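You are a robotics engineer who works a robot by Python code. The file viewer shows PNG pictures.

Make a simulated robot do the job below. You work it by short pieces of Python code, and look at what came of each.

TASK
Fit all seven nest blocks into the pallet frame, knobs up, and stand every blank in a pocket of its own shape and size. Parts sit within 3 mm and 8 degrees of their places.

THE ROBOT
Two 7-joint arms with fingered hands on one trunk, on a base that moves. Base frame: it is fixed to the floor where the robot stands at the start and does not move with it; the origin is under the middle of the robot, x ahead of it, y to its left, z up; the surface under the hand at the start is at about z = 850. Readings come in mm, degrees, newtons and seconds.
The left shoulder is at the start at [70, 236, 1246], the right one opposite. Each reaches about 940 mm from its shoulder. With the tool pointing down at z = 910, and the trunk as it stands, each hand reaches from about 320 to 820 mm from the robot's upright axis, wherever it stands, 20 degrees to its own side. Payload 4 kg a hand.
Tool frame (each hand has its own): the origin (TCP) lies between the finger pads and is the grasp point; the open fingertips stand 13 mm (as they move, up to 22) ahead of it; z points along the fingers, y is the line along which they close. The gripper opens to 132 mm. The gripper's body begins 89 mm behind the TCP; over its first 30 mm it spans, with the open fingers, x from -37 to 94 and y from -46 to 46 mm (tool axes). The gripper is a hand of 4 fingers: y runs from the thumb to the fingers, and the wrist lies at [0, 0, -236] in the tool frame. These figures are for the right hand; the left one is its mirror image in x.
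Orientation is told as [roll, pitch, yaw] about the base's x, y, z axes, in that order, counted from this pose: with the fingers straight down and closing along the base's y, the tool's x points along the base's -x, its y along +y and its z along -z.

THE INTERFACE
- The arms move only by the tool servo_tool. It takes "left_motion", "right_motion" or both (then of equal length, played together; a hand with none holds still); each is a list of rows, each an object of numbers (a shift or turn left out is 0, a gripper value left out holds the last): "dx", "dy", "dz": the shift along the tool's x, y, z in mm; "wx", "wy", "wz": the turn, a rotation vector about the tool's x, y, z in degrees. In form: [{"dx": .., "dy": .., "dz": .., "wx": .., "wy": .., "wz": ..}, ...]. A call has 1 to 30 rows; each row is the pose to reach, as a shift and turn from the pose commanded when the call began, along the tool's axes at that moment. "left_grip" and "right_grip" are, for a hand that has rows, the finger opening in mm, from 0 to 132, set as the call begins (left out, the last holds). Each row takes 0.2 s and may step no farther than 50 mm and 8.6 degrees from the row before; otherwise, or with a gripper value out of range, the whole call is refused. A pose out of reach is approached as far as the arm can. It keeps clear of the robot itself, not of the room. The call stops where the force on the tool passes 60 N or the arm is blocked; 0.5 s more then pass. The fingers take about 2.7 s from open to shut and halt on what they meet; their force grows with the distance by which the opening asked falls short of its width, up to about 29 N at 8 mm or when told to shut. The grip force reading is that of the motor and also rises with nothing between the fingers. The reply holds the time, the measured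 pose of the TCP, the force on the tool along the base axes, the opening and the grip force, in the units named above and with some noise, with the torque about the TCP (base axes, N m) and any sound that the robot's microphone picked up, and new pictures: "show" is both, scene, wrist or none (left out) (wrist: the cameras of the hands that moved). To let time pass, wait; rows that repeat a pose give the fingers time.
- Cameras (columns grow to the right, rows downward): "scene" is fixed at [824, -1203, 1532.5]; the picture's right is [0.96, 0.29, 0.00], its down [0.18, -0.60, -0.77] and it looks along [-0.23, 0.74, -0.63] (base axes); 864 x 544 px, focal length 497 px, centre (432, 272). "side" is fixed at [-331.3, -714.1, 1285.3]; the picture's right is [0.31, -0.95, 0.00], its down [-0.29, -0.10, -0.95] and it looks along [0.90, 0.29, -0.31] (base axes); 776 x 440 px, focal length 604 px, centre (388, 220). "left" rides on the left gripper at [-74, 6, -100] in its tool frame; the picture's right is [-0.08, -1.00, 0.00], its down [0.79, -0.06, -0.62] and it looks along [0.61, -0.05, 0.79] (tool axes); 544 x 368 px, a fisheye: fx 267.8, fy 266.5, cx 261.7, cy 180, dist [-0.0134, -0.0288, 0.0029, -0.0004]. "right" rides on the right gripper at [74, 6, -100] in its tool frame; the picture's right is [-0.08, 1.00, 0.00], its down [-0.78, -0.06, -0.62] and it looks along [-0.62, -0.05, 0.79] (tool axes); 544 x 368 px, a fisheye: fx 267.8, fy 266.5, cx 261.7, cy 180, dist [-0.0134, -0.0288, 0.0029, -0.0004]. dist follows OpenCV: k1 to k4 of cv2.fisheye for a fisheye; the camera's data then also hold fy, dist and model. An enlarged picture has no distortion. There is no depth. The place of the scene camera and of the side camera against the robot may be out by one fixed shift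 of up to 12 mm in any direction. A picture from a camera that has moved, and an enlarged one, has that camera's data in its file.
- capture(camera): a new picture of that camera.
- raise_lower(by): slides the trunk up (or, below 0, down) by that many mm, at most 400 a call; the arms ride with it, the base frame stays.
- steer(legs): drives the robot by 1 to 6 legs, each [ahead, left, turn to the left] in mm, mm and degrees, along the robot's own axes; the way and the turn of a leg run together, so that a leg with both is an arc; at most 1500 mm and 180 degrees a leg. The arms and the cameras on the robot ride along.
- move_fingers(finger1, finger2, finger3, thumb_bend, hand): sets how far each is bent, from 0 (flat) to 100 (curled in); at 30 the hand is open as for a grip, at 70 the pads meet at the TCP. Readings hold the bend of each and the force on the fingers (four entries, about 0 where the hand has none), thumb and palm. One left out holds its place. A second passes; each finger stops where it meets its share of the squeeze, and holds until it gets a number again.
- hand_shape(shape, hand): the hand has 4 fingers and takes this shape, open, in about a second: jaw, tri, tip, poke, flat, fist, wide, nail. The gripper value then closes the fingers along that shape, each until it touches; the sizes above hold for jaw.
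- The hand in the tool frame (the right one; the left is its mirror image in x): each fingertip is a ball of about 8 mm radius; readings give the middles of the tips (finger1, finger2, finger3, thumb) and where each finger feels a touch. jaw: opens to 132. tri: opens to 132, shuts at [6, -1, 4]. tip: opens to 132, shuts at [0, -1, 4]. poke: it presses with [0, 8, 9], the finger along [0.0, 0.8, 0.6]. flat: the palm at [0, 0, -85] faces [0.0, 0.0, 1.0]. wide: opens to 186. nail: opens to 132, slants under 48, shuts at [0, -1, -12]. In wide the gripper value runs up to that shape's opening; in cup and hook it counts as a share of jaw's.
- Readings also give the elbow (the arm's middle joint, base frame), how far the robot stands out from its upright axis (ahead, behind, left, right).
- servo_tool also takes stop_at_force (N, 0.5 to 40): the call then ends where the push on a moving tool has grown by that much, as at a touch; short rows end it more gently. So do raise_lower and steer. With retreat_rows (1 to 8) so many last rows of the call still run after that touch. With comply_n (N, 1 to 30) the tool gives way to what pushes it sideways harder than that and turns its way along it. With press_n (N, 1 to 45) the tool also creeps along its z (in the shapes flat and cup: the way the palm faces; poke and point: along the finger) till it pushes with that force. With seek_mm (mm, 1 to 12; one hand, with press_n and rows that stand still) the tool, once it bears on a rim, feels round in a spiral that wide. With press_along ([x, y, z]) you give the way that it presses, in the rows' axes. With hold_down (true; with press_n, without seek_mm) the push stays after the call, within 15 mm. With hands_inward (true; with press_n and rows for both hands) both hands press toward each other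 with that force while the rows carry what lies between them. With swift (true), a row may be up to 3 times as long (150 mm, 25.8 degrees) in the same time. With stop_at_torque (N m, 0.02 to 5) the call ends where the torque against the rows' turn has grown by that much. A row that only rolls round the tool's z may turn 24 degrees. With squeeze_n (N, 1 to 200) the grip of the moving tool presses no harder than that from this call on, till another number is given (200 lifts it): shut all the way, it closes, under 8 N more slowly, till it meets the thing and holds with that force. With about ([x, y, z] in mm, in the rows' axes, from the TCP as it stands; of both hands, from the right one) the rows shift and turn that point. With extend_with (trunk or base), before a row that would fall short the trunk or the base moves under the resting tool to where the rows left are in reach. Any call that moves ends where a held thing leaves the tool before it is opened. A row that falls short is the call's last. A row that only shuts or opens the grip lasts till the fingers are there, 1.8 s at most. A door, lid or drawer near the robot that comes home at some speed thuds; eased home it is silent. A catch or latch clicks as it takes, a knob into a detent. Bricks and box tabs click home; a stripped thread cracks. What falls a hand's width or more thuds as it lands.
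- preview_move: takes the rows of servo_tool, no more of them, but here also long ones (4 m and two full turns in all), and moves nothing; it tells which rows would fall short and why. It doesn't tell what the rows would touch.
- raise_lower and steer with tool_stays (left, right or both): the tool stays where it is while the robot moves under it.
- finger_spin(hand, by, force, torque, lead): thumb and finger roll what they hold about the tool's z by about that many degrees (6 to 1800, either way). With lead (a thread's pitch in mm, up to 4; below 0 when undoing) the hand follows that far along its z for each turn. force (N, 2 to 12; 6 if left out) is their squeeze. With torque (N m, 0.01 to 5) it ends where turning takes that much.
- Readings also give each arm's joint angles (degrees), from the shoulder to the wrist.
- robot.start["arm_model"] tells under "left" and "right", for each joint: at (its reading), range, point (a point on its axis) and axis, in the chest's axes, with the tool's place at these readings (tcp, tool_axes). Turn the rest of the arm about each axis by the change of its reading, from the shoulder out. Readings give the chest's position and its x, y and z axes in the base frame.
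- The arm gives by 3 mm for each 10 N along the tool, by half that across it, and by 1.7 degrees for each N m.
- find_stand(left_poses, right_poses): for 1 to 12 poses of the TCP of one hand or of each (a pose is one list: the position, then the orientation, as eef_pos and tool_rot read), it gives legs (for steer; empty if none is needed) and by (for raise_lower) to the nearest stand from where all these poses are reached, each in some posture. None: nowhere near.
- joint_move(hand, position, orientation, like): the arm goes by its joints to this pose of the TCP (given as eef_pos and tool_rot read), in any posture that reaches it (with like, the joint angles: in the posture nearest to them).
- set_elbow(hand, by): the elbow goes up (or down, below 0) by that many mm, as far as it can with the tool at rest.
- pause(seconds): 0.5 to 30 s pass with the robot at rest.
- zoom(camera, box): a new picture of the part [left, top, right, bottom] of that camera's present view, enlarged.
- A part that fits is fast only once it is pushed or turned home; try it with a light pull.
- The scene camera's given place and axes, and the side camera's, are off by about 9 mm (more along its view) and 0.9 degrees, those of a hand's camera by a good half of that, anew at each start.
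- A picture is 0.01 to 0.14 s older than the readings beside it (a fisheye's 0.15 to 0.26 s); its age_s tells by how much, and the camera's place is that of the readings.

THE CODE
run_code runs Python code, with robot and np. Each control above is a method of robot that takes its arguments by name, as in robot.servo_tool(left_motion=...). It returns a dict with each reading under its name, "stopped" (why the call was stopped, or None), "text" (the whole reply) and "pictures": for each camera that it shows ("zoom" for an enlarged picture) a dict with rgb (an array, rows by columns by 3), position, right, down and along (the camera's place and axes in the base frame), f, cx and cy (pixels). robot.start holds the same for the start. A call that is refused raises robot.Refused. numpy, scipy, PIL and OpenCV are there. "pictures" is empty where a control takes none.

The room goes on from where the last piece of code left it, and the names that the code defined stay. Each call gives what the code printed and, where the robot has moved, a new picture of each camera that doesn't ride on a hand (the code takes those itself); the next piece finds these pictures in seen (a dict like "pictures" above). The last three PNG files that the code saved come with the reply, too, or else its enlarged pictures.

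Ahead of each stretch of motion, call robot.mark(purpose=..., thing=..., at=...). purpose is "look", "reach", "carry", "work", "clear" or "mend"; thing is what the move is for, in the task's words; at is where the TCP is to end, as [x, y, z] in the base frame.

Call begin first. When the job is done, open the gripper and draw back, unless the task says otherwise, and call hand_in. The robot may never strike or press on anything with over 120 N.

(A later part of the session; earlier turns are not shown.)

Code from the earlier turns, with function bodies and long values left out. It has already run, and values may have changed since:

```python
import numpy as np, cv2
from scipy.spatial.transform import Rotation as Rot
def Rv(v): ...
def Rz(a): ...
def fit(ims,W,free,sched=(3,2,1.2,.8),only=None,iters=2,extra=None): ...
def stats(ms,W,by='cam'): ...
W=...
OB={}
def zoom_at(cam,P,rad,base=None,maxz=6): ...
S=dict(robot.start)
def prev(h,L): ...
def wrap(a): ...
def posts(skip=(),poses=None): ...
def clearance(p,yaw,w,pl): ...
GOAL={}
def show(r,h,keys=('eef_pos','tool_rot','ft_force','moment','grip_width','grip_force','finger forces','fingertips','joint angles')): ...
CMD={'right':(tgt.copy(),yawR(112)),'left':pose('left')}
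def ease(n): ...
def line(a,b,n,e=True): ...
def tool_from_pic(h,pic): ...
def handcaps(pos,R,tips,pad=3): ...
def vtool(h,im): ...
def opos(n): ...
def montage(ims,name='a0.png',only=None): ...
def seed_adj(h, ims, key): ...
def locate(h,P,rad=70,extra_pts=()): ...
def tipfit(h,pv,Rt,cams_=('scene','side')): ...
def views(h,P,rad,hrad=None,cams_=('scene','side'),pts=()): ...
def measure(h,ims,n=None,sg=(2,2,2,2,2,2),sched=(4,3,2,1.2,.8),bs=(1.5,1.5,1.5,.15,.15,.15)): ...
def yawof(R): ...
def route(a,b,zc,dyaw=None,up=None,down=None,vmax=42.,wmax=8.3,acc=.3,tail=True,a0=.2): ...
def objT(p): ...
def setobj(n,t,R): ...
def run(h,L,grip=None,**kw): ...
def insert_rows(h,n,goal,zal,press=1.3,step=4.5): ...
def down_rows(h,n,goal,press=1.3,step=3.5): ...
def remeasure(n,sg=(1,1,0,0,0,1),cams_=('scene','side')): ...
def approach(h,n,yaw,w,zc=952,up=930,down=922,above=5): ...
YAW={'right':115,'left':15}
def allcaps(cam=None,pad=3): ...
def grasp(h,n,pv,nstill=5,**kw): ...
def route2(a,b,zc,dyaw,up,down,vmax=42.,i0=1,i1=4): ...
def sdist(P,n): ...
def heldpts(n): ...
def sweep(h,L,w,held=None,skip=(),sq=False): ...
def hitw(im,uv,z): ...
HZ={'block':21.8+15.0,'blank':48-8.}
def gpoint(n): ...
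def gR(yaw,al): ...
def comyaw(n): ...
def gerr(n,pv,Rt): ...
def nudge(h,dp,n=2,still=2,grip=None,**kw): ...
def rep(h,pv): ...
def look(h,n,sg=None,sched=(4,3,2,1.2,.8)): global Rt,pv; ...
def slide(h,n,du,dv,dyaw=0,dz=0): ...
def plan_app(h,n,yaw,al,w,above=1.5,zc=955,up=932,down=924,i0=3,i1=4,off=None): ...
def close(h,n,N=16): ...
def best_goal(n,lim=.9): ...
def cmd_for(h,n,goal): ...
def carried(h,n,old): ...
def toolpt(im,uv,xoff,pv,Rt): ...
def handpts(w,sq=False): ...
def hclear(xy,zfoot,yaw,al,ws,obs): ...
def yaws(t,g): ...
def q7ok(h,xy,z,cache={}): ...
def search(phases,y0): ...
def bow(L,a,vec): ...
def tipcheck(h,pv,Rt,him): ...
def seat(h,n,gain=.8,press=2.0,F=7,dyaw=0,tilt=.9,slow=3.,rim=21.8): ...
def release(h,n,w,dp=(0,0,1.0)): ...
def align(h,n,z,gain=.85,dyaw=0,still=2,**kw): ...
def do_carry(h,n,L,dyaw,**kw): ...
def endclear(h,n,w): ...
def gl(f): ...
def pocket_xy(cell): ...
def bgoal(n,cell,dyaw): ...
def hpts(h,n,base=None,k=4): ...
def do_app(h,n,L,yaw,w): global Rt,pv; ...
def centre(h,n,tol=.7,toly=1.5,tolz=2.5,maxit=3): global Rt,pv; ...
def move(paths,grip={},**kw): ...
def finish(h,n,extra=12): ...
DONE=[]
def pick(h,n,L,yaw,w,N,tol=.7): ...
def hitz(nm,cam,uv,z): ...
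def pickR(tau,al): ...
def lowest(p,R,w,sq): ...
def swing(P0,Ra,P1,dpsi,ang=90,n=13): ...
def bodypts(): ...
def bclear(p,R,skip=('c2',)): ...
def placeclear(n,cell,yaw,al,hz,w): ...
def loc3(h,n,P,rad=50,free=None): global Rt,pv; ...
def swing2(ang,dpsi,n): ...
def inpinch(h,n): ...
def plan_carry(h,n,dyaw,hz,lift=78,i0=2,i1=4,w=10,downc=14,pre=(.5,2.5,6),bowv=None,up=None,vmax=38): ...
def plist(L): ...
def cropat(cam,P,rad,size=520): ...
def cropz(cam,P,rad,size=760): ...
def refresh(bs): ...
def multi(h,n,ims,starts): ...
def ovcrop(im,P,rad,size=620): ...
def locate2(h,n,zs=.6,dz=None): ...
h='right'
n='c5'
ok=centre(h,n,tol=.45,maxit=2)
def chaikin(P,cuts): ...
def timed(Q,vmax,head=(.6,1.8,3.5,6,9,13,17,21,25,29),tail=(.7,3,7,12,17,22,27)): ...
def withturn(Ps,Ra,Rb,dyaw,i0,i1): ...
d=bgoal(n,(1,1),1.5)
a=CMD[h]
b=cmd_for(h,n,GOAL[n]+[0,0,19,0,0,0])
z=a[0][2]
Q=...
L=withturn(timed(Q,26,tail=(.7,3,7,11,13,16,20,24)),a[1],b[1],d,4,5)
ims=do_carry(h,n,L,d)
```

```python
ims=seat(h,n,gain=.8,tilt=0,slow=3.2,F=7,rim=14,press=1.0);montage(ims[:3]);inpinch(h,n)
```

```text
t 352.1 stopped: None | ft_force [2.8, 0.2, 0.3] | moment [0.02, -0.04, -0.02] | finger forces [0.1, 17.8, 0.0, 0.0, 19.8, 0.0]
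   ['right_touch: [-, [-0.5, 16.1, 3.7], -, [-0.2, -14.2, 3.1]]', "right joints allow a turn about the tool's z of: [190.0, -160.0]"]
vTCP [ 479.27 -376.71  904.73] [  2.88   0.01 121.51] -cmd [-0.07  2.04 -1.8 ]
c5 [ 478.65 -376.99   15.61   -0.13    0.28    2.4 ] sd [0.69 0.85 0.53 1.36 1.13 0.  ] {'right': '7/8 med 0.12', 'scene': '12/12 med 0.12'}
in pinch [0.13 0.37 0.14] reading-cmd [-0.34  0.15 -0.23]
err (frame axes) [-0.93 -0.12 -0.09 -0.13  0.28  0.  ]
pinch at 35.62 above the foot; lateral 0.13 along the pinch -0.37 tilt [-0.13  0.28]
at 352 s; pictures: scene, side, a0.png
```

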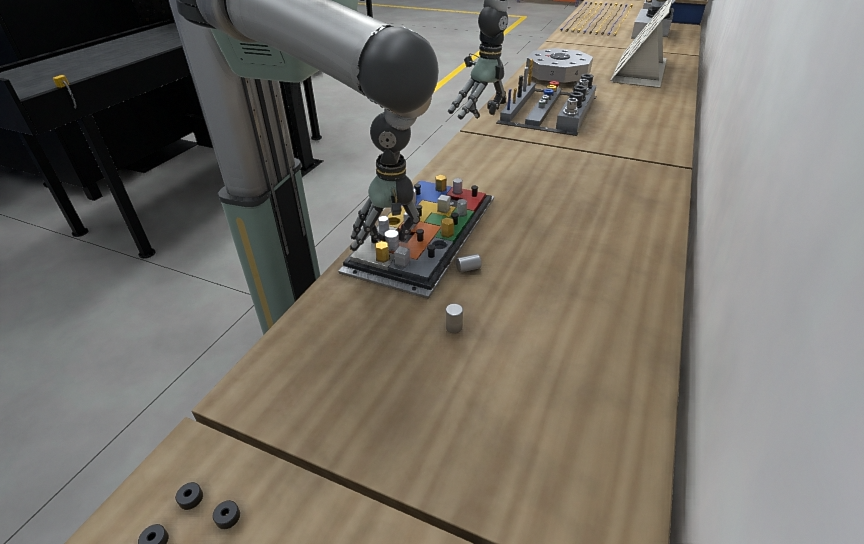

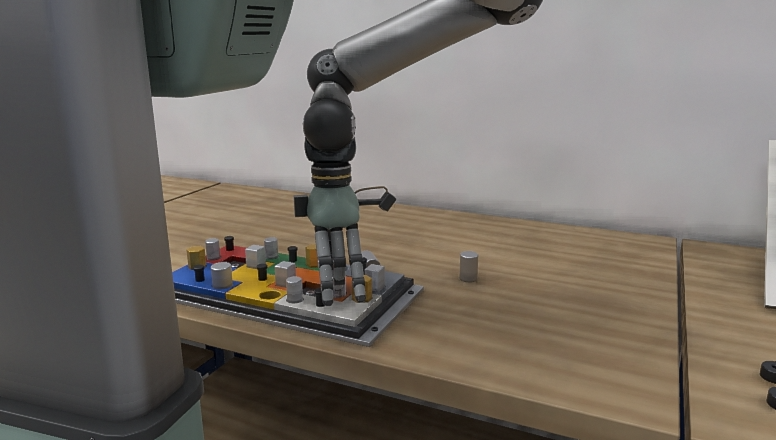

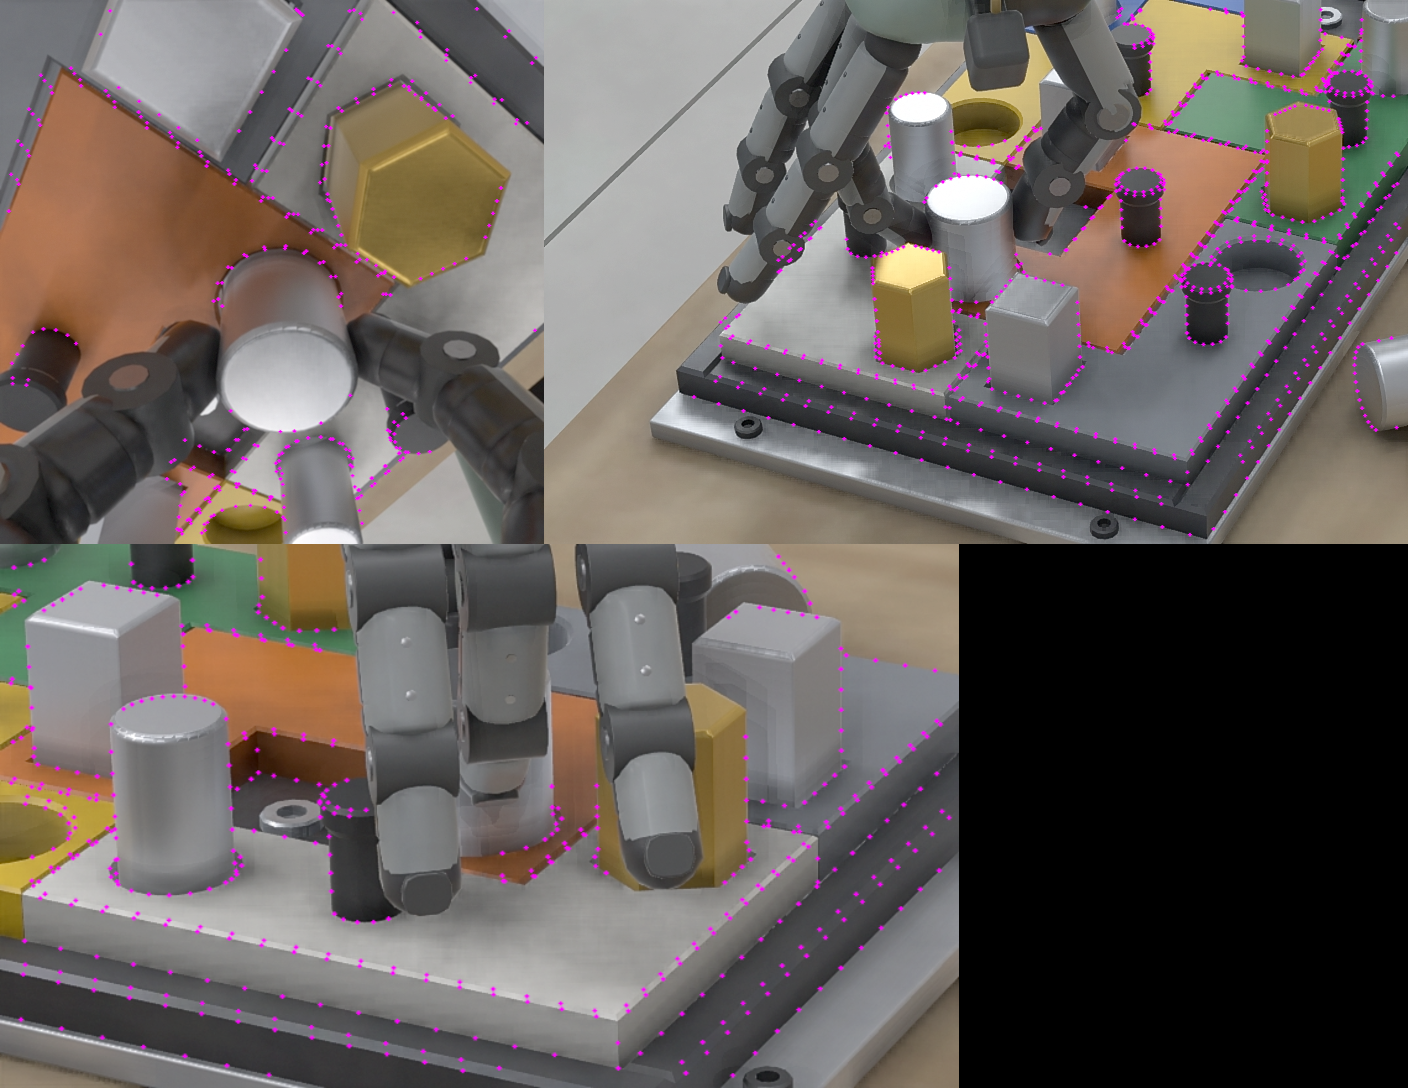

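```python
finish(h,n,11)
for hz in(36,37.5):
  for al in(3,):
    for wo in(28,37,41):
        print(hz,al,wo,[(y,placeclear('c7',(0,3),y,al,hz,(28,wo))) for y in(134,136,138,140,142)])
print('other ways',[(y,placeclear('c7',(0,3),y,3,36.5,(28,38))) for y in range(10,70,6)])
print('other ways',[(y,placeclear('c7',(0,3),y,3,36.5,(28,38))) for y in range(190,240,6)])
```

```text
t 353.4 stopped: None | ft_force [0.1, 0.9, 0.1] | grip_width 43.8 | finger forces [0.0, 0.1, 0.0, 0.1, 0.0, 0.1]
   ["right joints allow a turn about the tool's z of: [190.0, -160.0]"]
36 3 28 [(134, (2.6, 'q3')), (136, (3.5, 'q3')), (138, (4.4, 'q3')), (140, (4.0, 'c3')), (142, (3.0, 'c3'))]
36 3 37 [(134, (2.6, 'q3')), (136, (3.5, 'q3')), (138, (4.4, 'q3')), (140, (3.7, 'c3')), (142, (2.5, 'c3'))]
36 3 41 [(134, (2.6, 'q3')), (136, (3.5, 'q3')), (138, (4.4, 'q3')), (140, (3.8, 'c3')), (142, (2.5, 'c3'))]
37.5 3 28 [(134, (3.0, 'q3')), (136, (3.8, 'q3')), (138, (4.7, 'q3')), (140, (4.6, 'c3')), (142, (3.6, 'c3'))]
37.5 3 37 [(134, (3.0, 'q3')), (136, (3.8, 'q3')), (138, (4.7, 'q3')), (140, (4.1, 'c3')), (142, (2.9, 'c3'))]
37.5 3 41 [(134, (3.0, 'q3')), (136, (3.8, 'q3')), (138, (4.7, 'q3')), (140, (3.9, 'c3')), (142, (2.6, 'c3'))]
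other ways [(10, (-12.8, 'c4')), (16, (-9.4, 'c4')), (22, (-2.4, 'c4')), (28, (3.2, 'c3')), (34, (2.9, 'q3')), (40, (0.6, 'q3')), (46, (-1.9, 'q3')), (52, (-4.2, 'q3')), (58, (-6.5, 'q3')), (64, (-10.0, 'q3'))]
other ways [(190, (-6.9, 'c5')), (196, (-4.7, 'c5')), (202, (-1.7, 'c5')), (208, (-6.9, 'c5')), (214, (-6.9, 'c5')), (220, (-6.9, 'c5')), (226, (-2.3, 'c5')), (232, (-3.3, 'q3')), (238, (-5.7, 'q3'))]
at 353 s; pictures: scene, side
```

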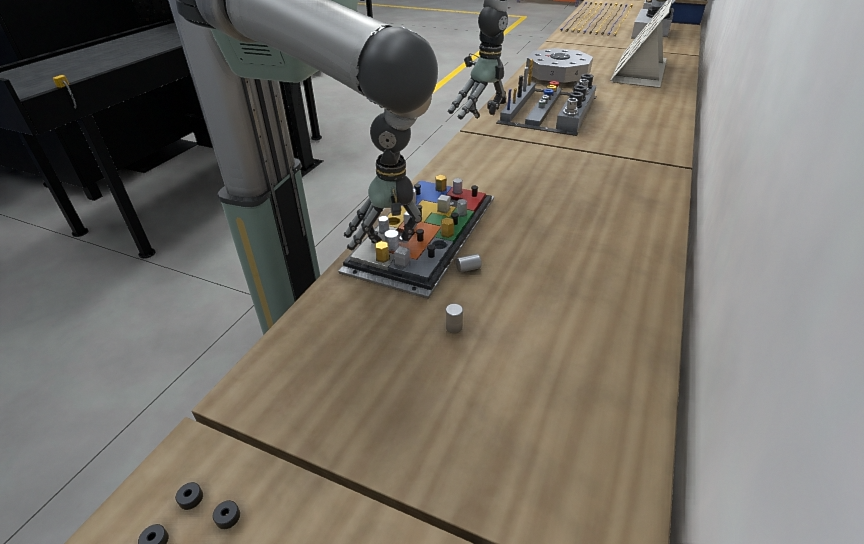

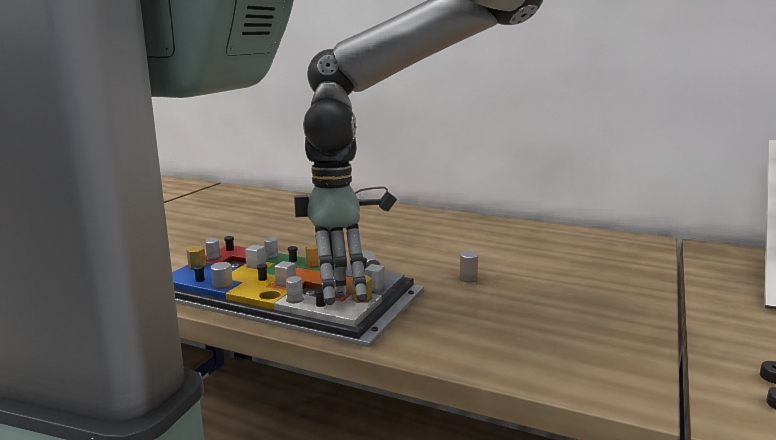

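```python
n='c7';yaw=138.5;HZ['blank']=36.2
L=plan_app(h,n,yaw,3,46,zc=955,up=940,down=922,i0=3,i1=4,above=.3,off=np.array([.9,1.3,-2.0]));plist(L);print(sweep(h,L[:4],46))
```

```text
rows 14 turn 17 [(6.5, 'c7', 'hand', 10), (6.8, 'c5', 'hand', 0), (11.6, 'orange', 'hand', 0), (12.8, 'h1', 'hand', 0)] every row is in reach
(479,-379,915|121) (479,-379,935|121) (494,-393,953|121) (524,-421,955|123) (555,-449,955|125) (585,-477,955|128) (615,-506,955|132) (645,-534,952|135) (665,-553,933|137) (667,-555,911|138) (667,-555,898|138) (667,-555,893|138) (667,-555,892|138) (667,-555,892|138)
[(6.8, 'c5', 'hand', 0), (11.6, 'orange', 'hand', 0), (12.8, 'h1', 'hand', 0), (13.8, 'white', 'hand', 0)]
at 353 s; pictures: scene, side
```

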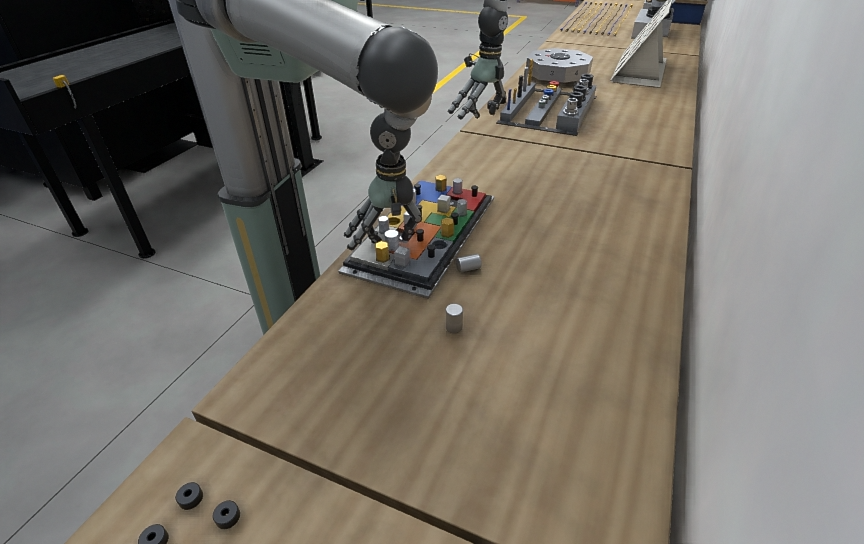

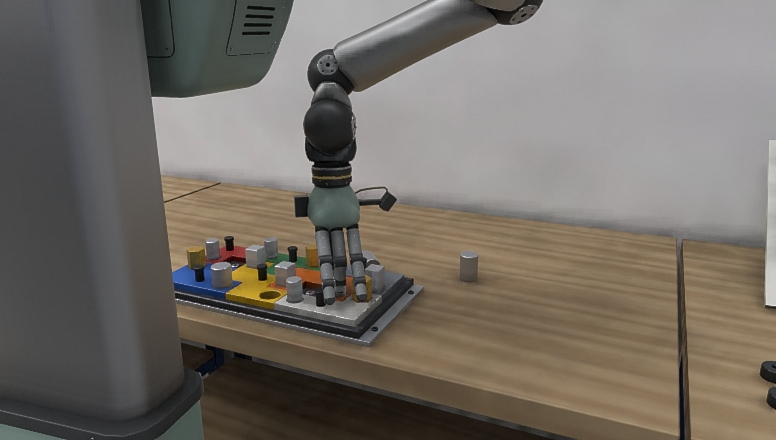

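```python
ok=pick(h,n,L,yaw,46,20,tol=.45);print(ok);inpinch(h,n)
```

```text
t 356.5 stopped: None | eef_pos [668.2, -552.6, 889.8] | ft_force [-0.1, 1.1, 0.2] | grip_width 46.1 | joint angles [86.0, 44.8, -122.9, 99.0, -57.6, -7.9, -85.6]
   ["right joints allow a turn about the tool's z of: [270.0, -90.0]"]
vTCP [ 668.15 -552.02  888.02] [  2.72  -0.14 138.4 ] -cmd [ 1.16  2.53 -3.98] -reading [-0.05  0.58 -1.78] sd [0.09 0.09 0.1 ] ['c6', 'q2', 'orange', 'white'] {'right': '999/1353 med 0.10'}
in pinch [ 0.63  1.19 -1.62]
vTCP [ 667.42 -553.08  889.74] [  2.68  -0.1  138.39] -cmd [ 0.56  2.39 -3.59] -reading [ 1.62  1.12 -1.76] sd [0.09 0.09 0.1 ] ['c6', 'q2', 'orange', 'white'] {'right': '1034/1385 med 0.11'}
in pinch [ 0.48 -0.17  0.04]
vTCP [ 667.64 -553.76  890.32] [  2.69  -0.14 138.39] -cmd [ 0.42  1.88 -2.97] -reading [-1.36  0.74 -1.28] sd [0.09 0.1  0.11] ['c6', 'q2', 'orange', 'white'] {'right': '955/1296 med 0.10'}
in pinch [-0.13 -0.55  0.6 ]
t 359.9 stopped: None | ft_force [0.9, -0.5, 0.0] | grip_width 28.8 | grip_force 19.5 | finger forces [0.0, 16.9, 0.1, 0.0, 17.2, 0.1] | fingertips [[22.4, 91.8, -3.6], [-0.3, 21.5, 4.1], [-23.3, 92.1, -3.4], [0.4, -22.5, 2.5]]
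   ['right_touch: [-, [-0.7, 15.9, 4.0], -, [-1.5, -15.6, 3.1]]', "right joints allow a turn about the tool's z of: [270.0, -90.0]"]
vTCP [ 668.23 -553.74  890.8 ] [  2.63  -0.13 138.29] -cmd [ 1.   1.9 -2.5]
c7 [ 667.47 -553.05   -0.14    0.03    0.3    -0.86] sd [0.21 0.2  0.12 0.39 0.44 0.  ] {'right': '22/25 med 0.06', 'scene': '28/30 med 0.12', 'side': '26/34 med 0.14'}
in pinch [-0.66 -0.27  1.23] reading-cmd [ 1.87  1.24 -2.19]
err (frame axes) [ 252.52 -245.49  -15.84    0.03    0.3   -45.  ]
True
pinch at 37.44 above the foot; lateral -0.65 along the pinch 0.21 tilt [0.03 0.3 ]
at 360 s; pictures: scene, side, a0.png
```

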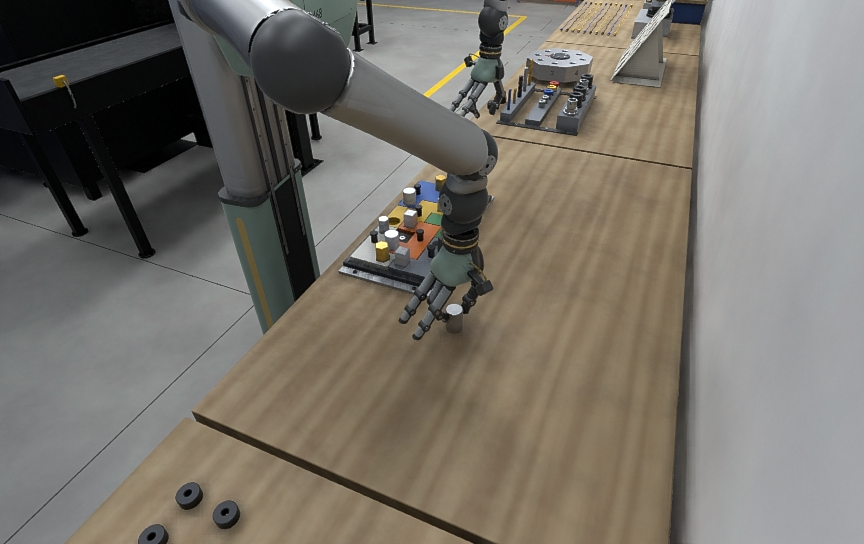

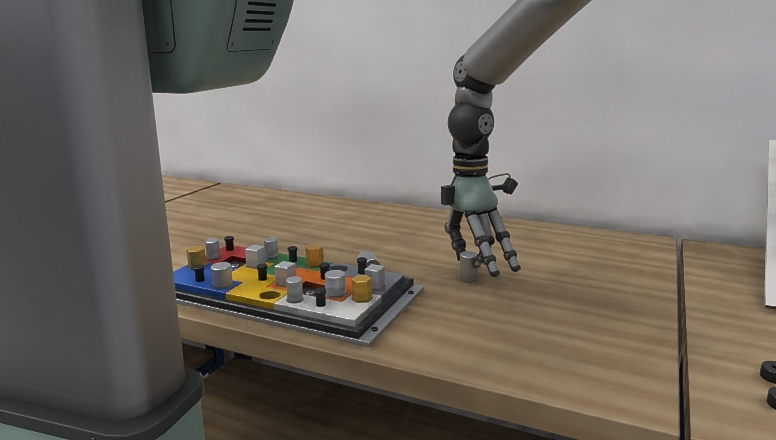

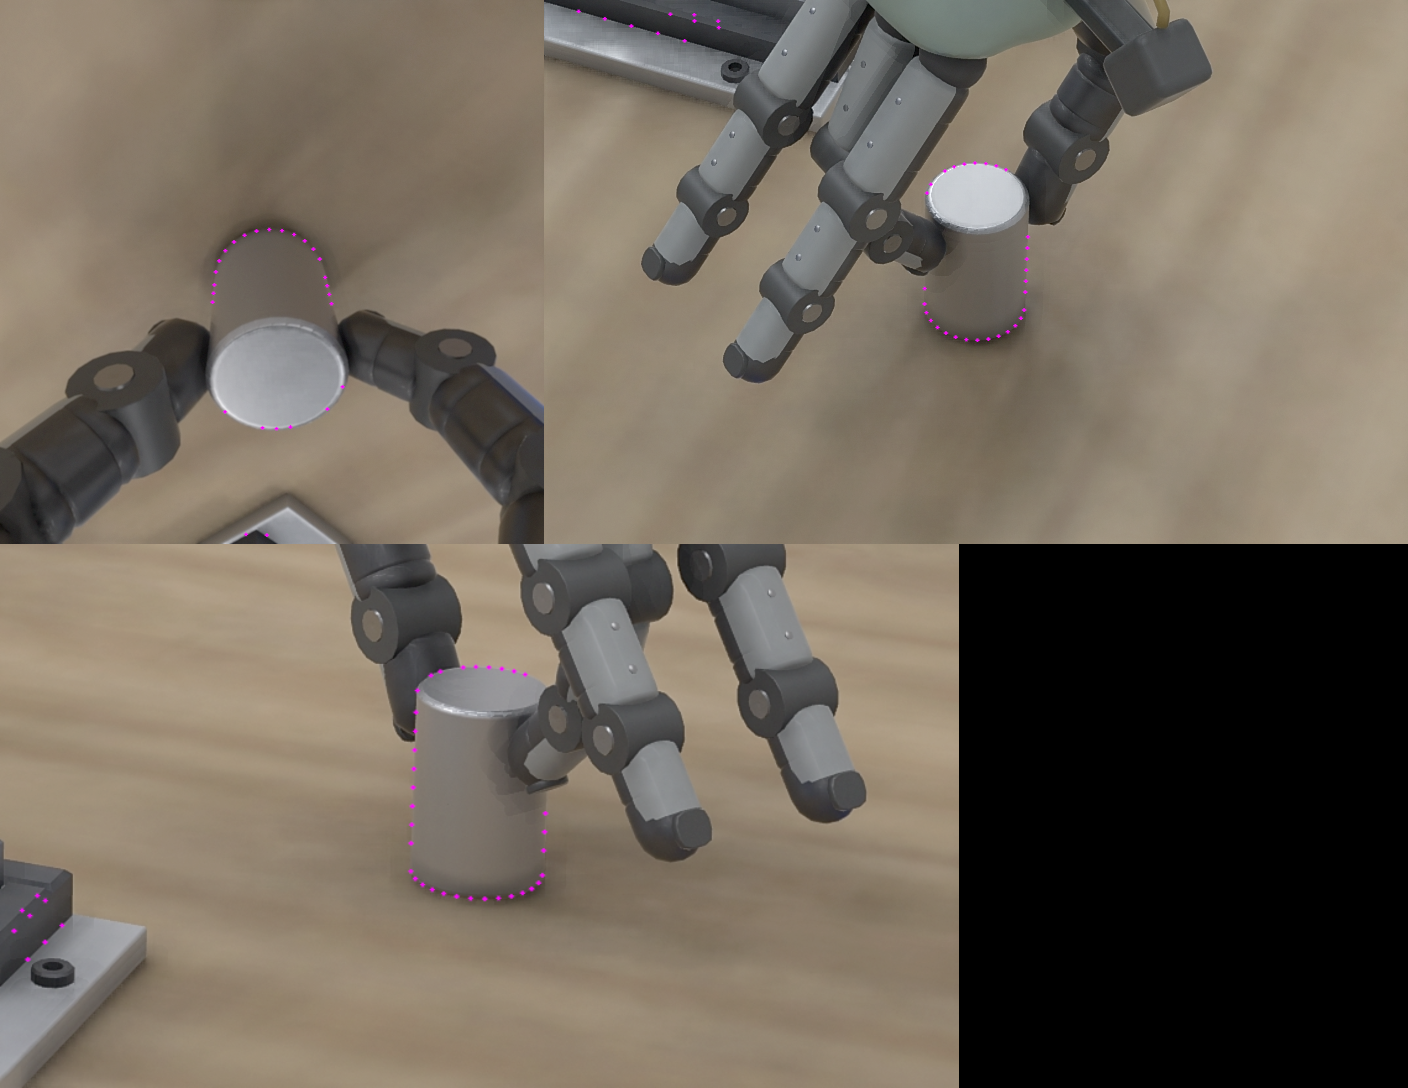

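```python
W['p_'+n][2:5]=0
refresh(['yellow'])
d=bgoal(n,(0,3),.2);print(d,GOAL[n])
a=CMD[h];b=cmd_for(h,n,GOAL[n]+[0,0,20,0,0,0]);z=a[0][2];e=(b[0]-a[0])*[1,1,0];e/=np.linalg.norm(e)
Q=chaikin([a[0],a[0]+[0,0,9],a[0]+e*55+[0,0,13],a[0]+e*165+[0,0,74],[b[0][0],b[0][1],z+74],b[0]],[(4,8),22,25,(14,14)])
L=withturn(timed(Q,28,tail=(.7,3,7,11,13,16,20,24)),a[1],b[1],d,4,5);plist(L);print(len(L),sweep(h,L,28,n,sq=True),prev(h,L).split('\n')[0]);endclear(h,n,(28,41))
```

```text
yellow moved [-0.03  0.03 -0.01] sd [0.07 0.07 0.09] {'scene': '109/123 med 0.06', 'side': '126/160 med 0.05'}
0.20000000000000007 [ 444.28 -280.55   15.7     0.      0.     -0.66]
(667,-556,894|138) (667,-556,896|138) (667,-556,899|138) (664,-552,902|138) (659,-545,903|139) (651,-536,904|139) (640,-523,906|139) (628,-507,911|139) (614,-491,922|139) (599,-472,936|139) (584,-454,949|139) (568,-435,961|139) (551,-414,967|139) (534,-393,967|139) (517,-372,967|139) (499,-350,967|139) (482,-329,967|139) (467,-311,967|139) (455,-296,967|139) (446,-285,962|139) (444,-283,950|139) (444,-283,939|139) (444,-283,933|139) (444,-283,930|139) (444,-283,929|139) (444,-283,929|139)
26 [(6.0, 'yellow', 'held', 24), (9.1, 'white', 'held', 24), (9.4, 'orange', 'held', 24), (11.0, 'q2', 'held', 12)] every row is in reach
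clearance at the end [[(4.4, 'q3'), (4.6, 'c3')], [(4.0, 'c3'), (5.3, 'q3')]]
at 360 s; pictures: scene, side, 1668_zoom.png, 1670_zoom.png
```

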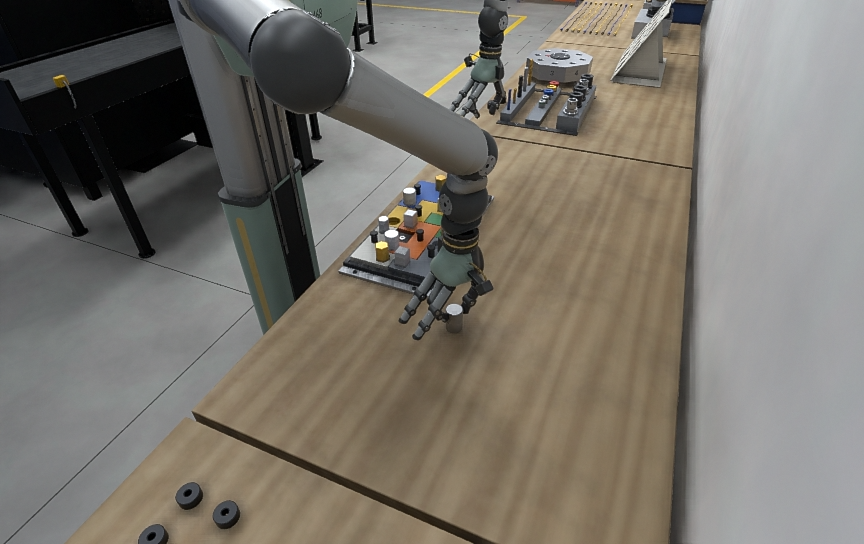

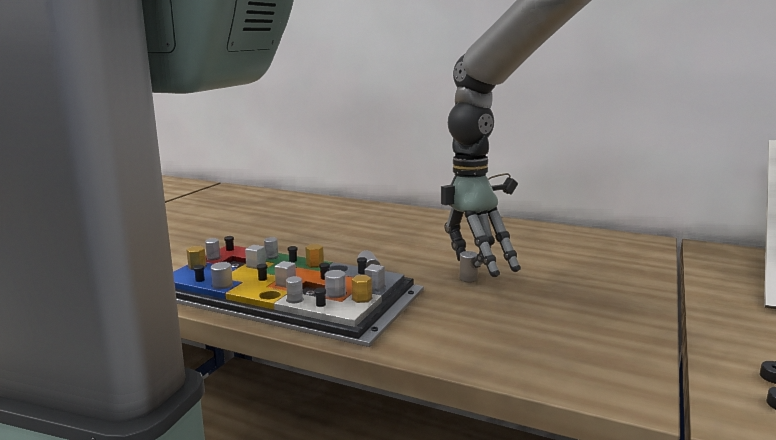

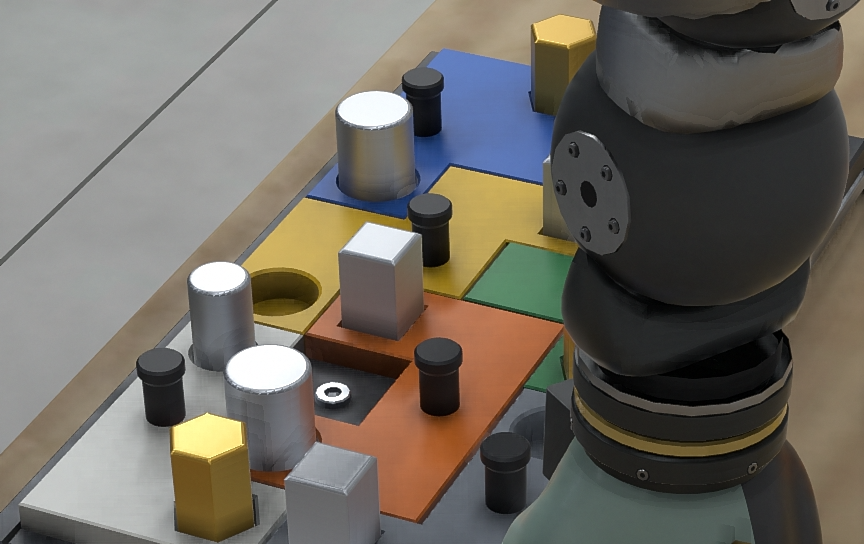

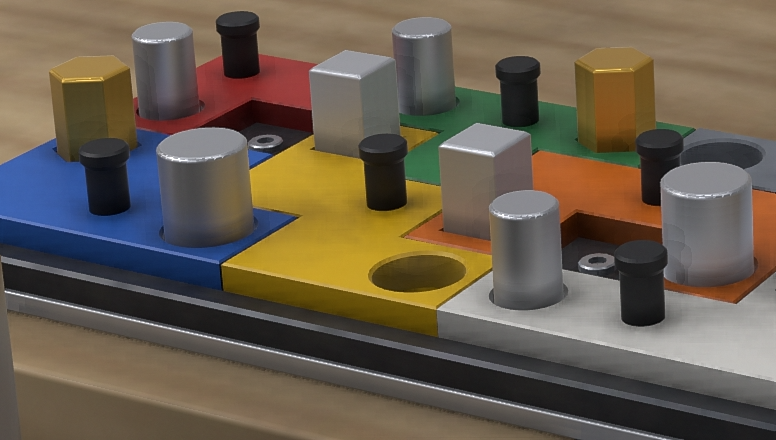

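```python
ims=do_carry(h,n,L,d);montage(ims[:3]);inpinch(h,n);endclear(h,n,(28,41))
```

```text
t 365.3 stopped: None | eef_pos [443.7, -281.1, 926.4] | tool_rot [2.8, 0.1, 138.4] | ft_force [-0.5, 0.1, -3.7] | grip_width 28.1 | finger forces [0.0, 16.5, 0.0, 0.1, 16.5, 0.0] | joint angles [85.1, -0.3, -121.0, 125.0, -67.4, -18.8, -16.1]
   ['right_touch: [-, [-0.9, 15.6, 4.6], -, [-0.6, -16.2, 2.5]]', "right joints allow a turn about the tool's z of: [190.0, -160.0]"]
vTCP [ 444.01 -280.95  926.19] [  2.58  -0.16 138.37] -cmd [-0.03  2.18 -2.8 ]
c7 [ 442.99 -280.34   34.41    0.09    0.03   -0.66] sd [0.15 0.17 0.12 0.47 0.48 0.  ] {'right': '19/26 med 0.15', 'scene': '25/26 med 0.10', 'side': '17/17 med 0.06'}
in pinch [-0.89  0.07  2.1 ] reading-cmd [-0.34  2.03 -2.59]
err (frame axes) [-1.31  0.05 18.71  0.09  0.03  0.  ]
pinch at 38.29 above the foot; lateral -0.9 along the pinch -0.17 tilt [0.09 0.03]
clearance at the end [[(4.4, 'q3'), (4.9, 'c3')], [(4.1, 'c3'), (5.0, 'q3')]]
at 365 s; pictures: scene, side, a0.png
```

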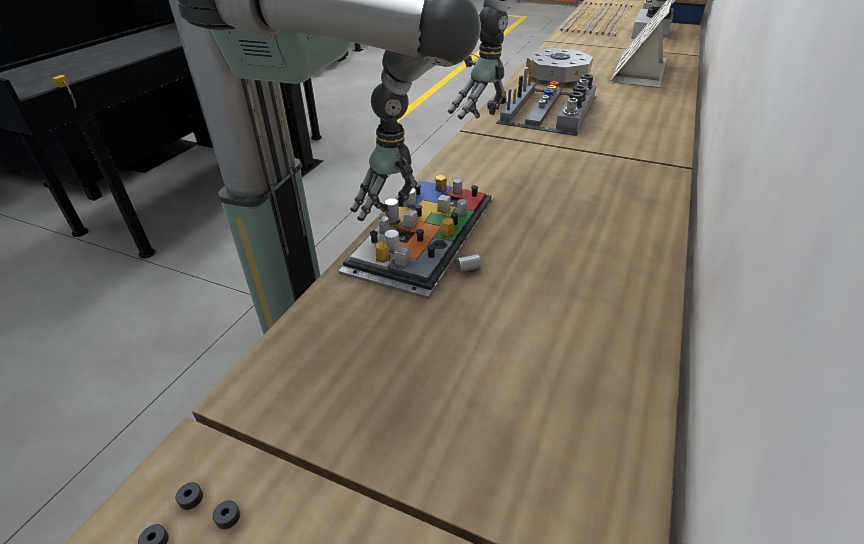

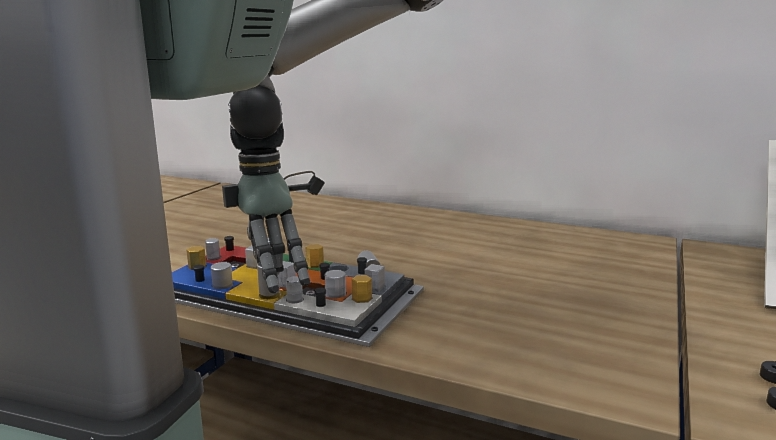

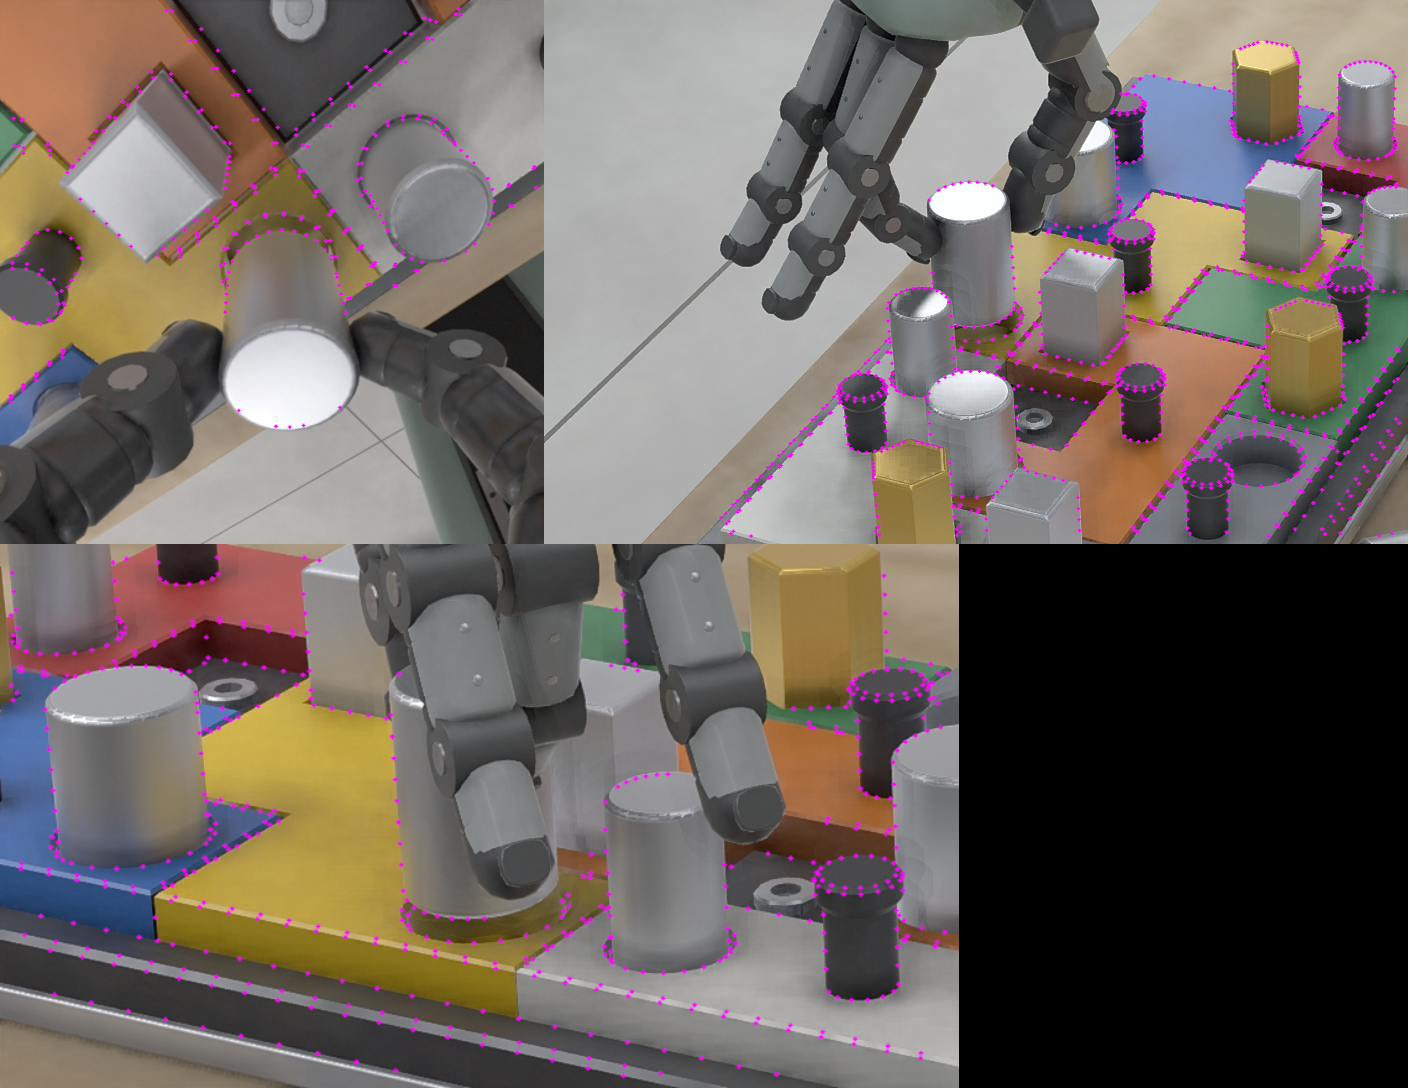

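```python
ims=seat(h,n,gain=.95,tilt=0,slow=3.2,F=7,rim=14,press=1.0);montage(ims[:3]);inpinch(h,n)
```

```text
t 367.7 stopped: None | ft_force [1.2, 0.8, -3.2] | moment [0.04, -0.02, 0.01] | finger forces [0.0, 16.2, 0.0, 0.0, 17.1, 0.1]
   ['right_touch: [-, [-1.8, 16.0, 4.4], -, [-1.1, -16.8, 3.2]]', "right joints allow a turn about the tool's z of: [190.0, -160.0]"]
vTCP [ 445.19 -282.07  906.87] [  2.62  -0.05 138.4 ] -cmd [-0.08  1.24 -2.42]
c7 [ 443.71 -281.37   15.83   -0.6     1.23   -0.66] sd [0.43 0.43 0.19 0.82 0.81 0.  ] {'right': '9/10 med 0.07', 'scene': '12/13 med 0.04', 'side': '7/7 med 0.04'}
in pinch [-1.03 -0.5   1.33] reading-cmd [-0.97  0.82 -2.18]
err (frame axes) [-0.47 -0.88  0.13 -0.6   1.23  0.  ]
pinch at 37.55 above the foot; lateral -1.02 along the pinch 0.47 tilt [-0.6   1.23]
at 368 s; pictures: scene, side, a0.png
```

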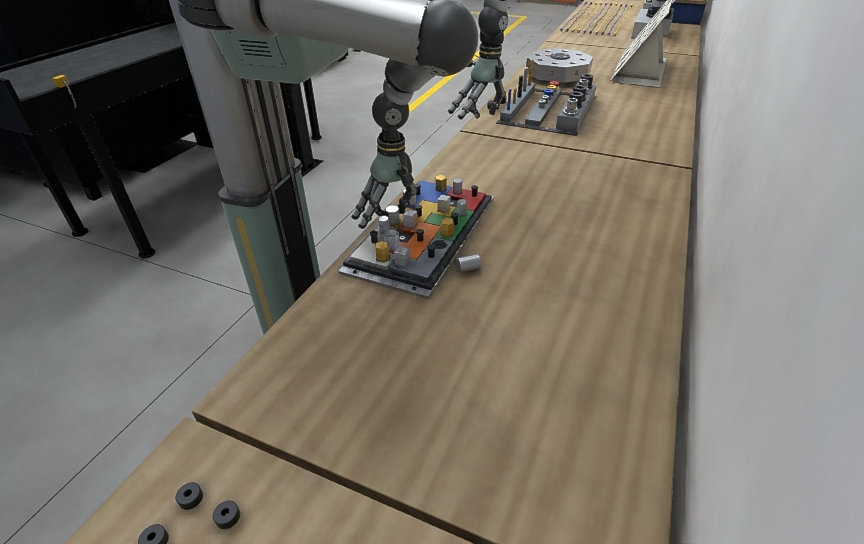

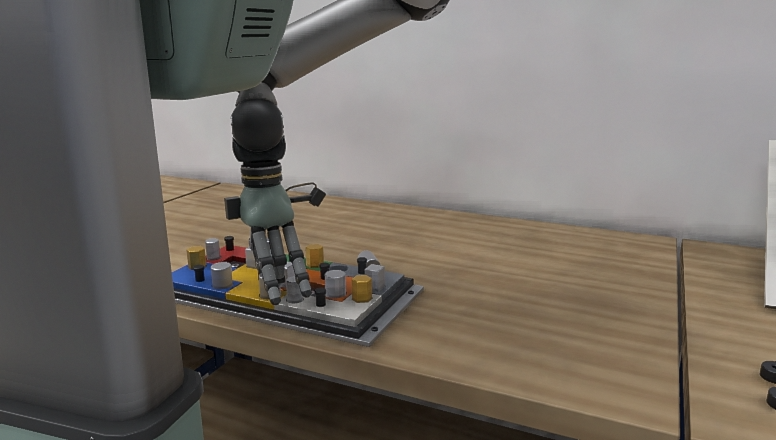

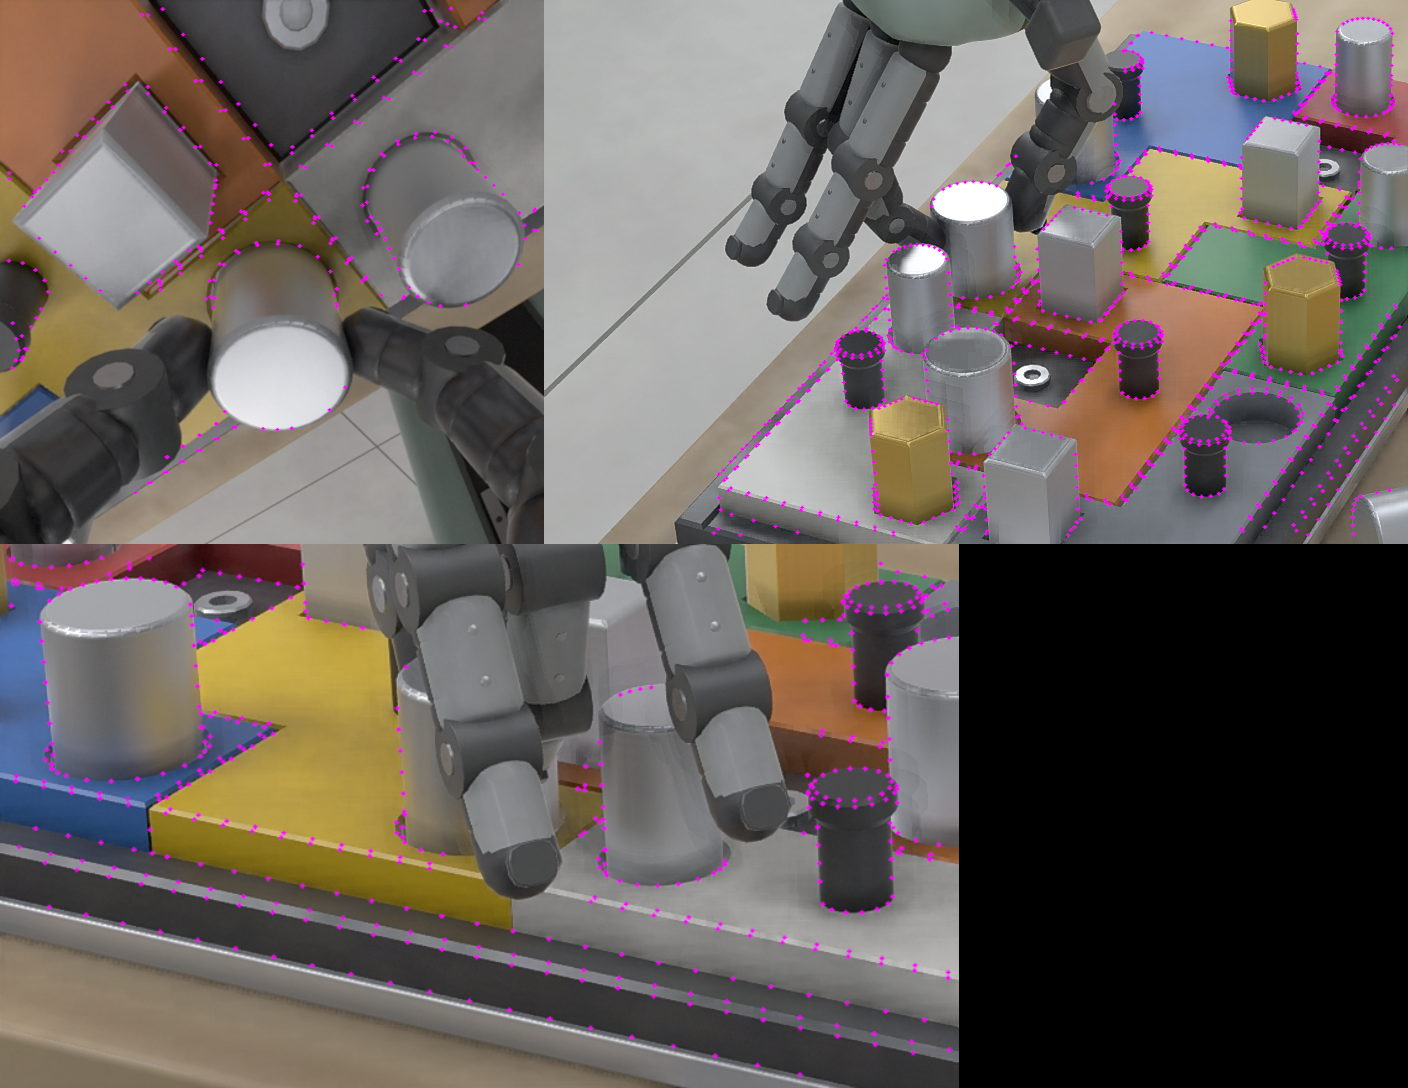

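```python
r=release(h,n,41,dp=(0,0,-.8))
W['p_'+n][:5]=GOAL[n][:5]; YAW[h]=yawof(CMD[h][1])+360*round((YAW[h]-yawof(CMD[h][1]))/360); DONE.append(n)
n='c6';old6=W['p_c6'].copy()
P=np.array([651,-372,865.]);l=[dict(cam=c,pic=zoom_at(c,P,55),objs=list(OB.values()),caps=allcaps(c)) for c in('scene','side')]
ms,sd=fit(l,W,{'p_c6':(W['p_c6'].copy(),np.array([1,1,.3,1,1,0]))},(2.5,1.5,1,.7),only=['c6'])
print(W['p_c6'],W['p_c6']-old6,sd,stats(ms,W));t6,R6=objT(W['p_c6']);print(t6,R6[:,2],np.degrees(np.arctan2(R6[1,2],R6[0,2])))
montage(l);print(YAW,S["right joints allow a turn about the tool's z of"],S['right_joint angles'])
```

```text
t 369.5 stopped: None | ft_force [0.2, 0.0, -0.3] | grip_width 42.3 | finger forces [0.1, 0.1, 0.1, 0.0, 0.1, 0.1]
   ["right joints allow a turn about the tool's z of: [190.0, -160.0]"]
[ 631.08 -385.26   15.82  -50.96   73.64    0.  ] [-0.1   0.04 -0.   -0.1  -0.52  0.  ] {'p_c6': array([0.16, 0.18, 0.19, 0.51, 0.45, 0.  ])} {'scene': '33/43 med 0.19', 'side': '21/21 med 0.11'}
[ 631.08 -385.26  865.12] [0.82 0.57 0.01] 34.682006312763335
{'right': np.float64(138.70000000000002), 'left': 140} [190.0, -160.0] [82.9, -0.1, -123.0, 122.4, -65.8, -20.7, -18.8]
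at 370 s; pictures: scene, side, a0.png
```

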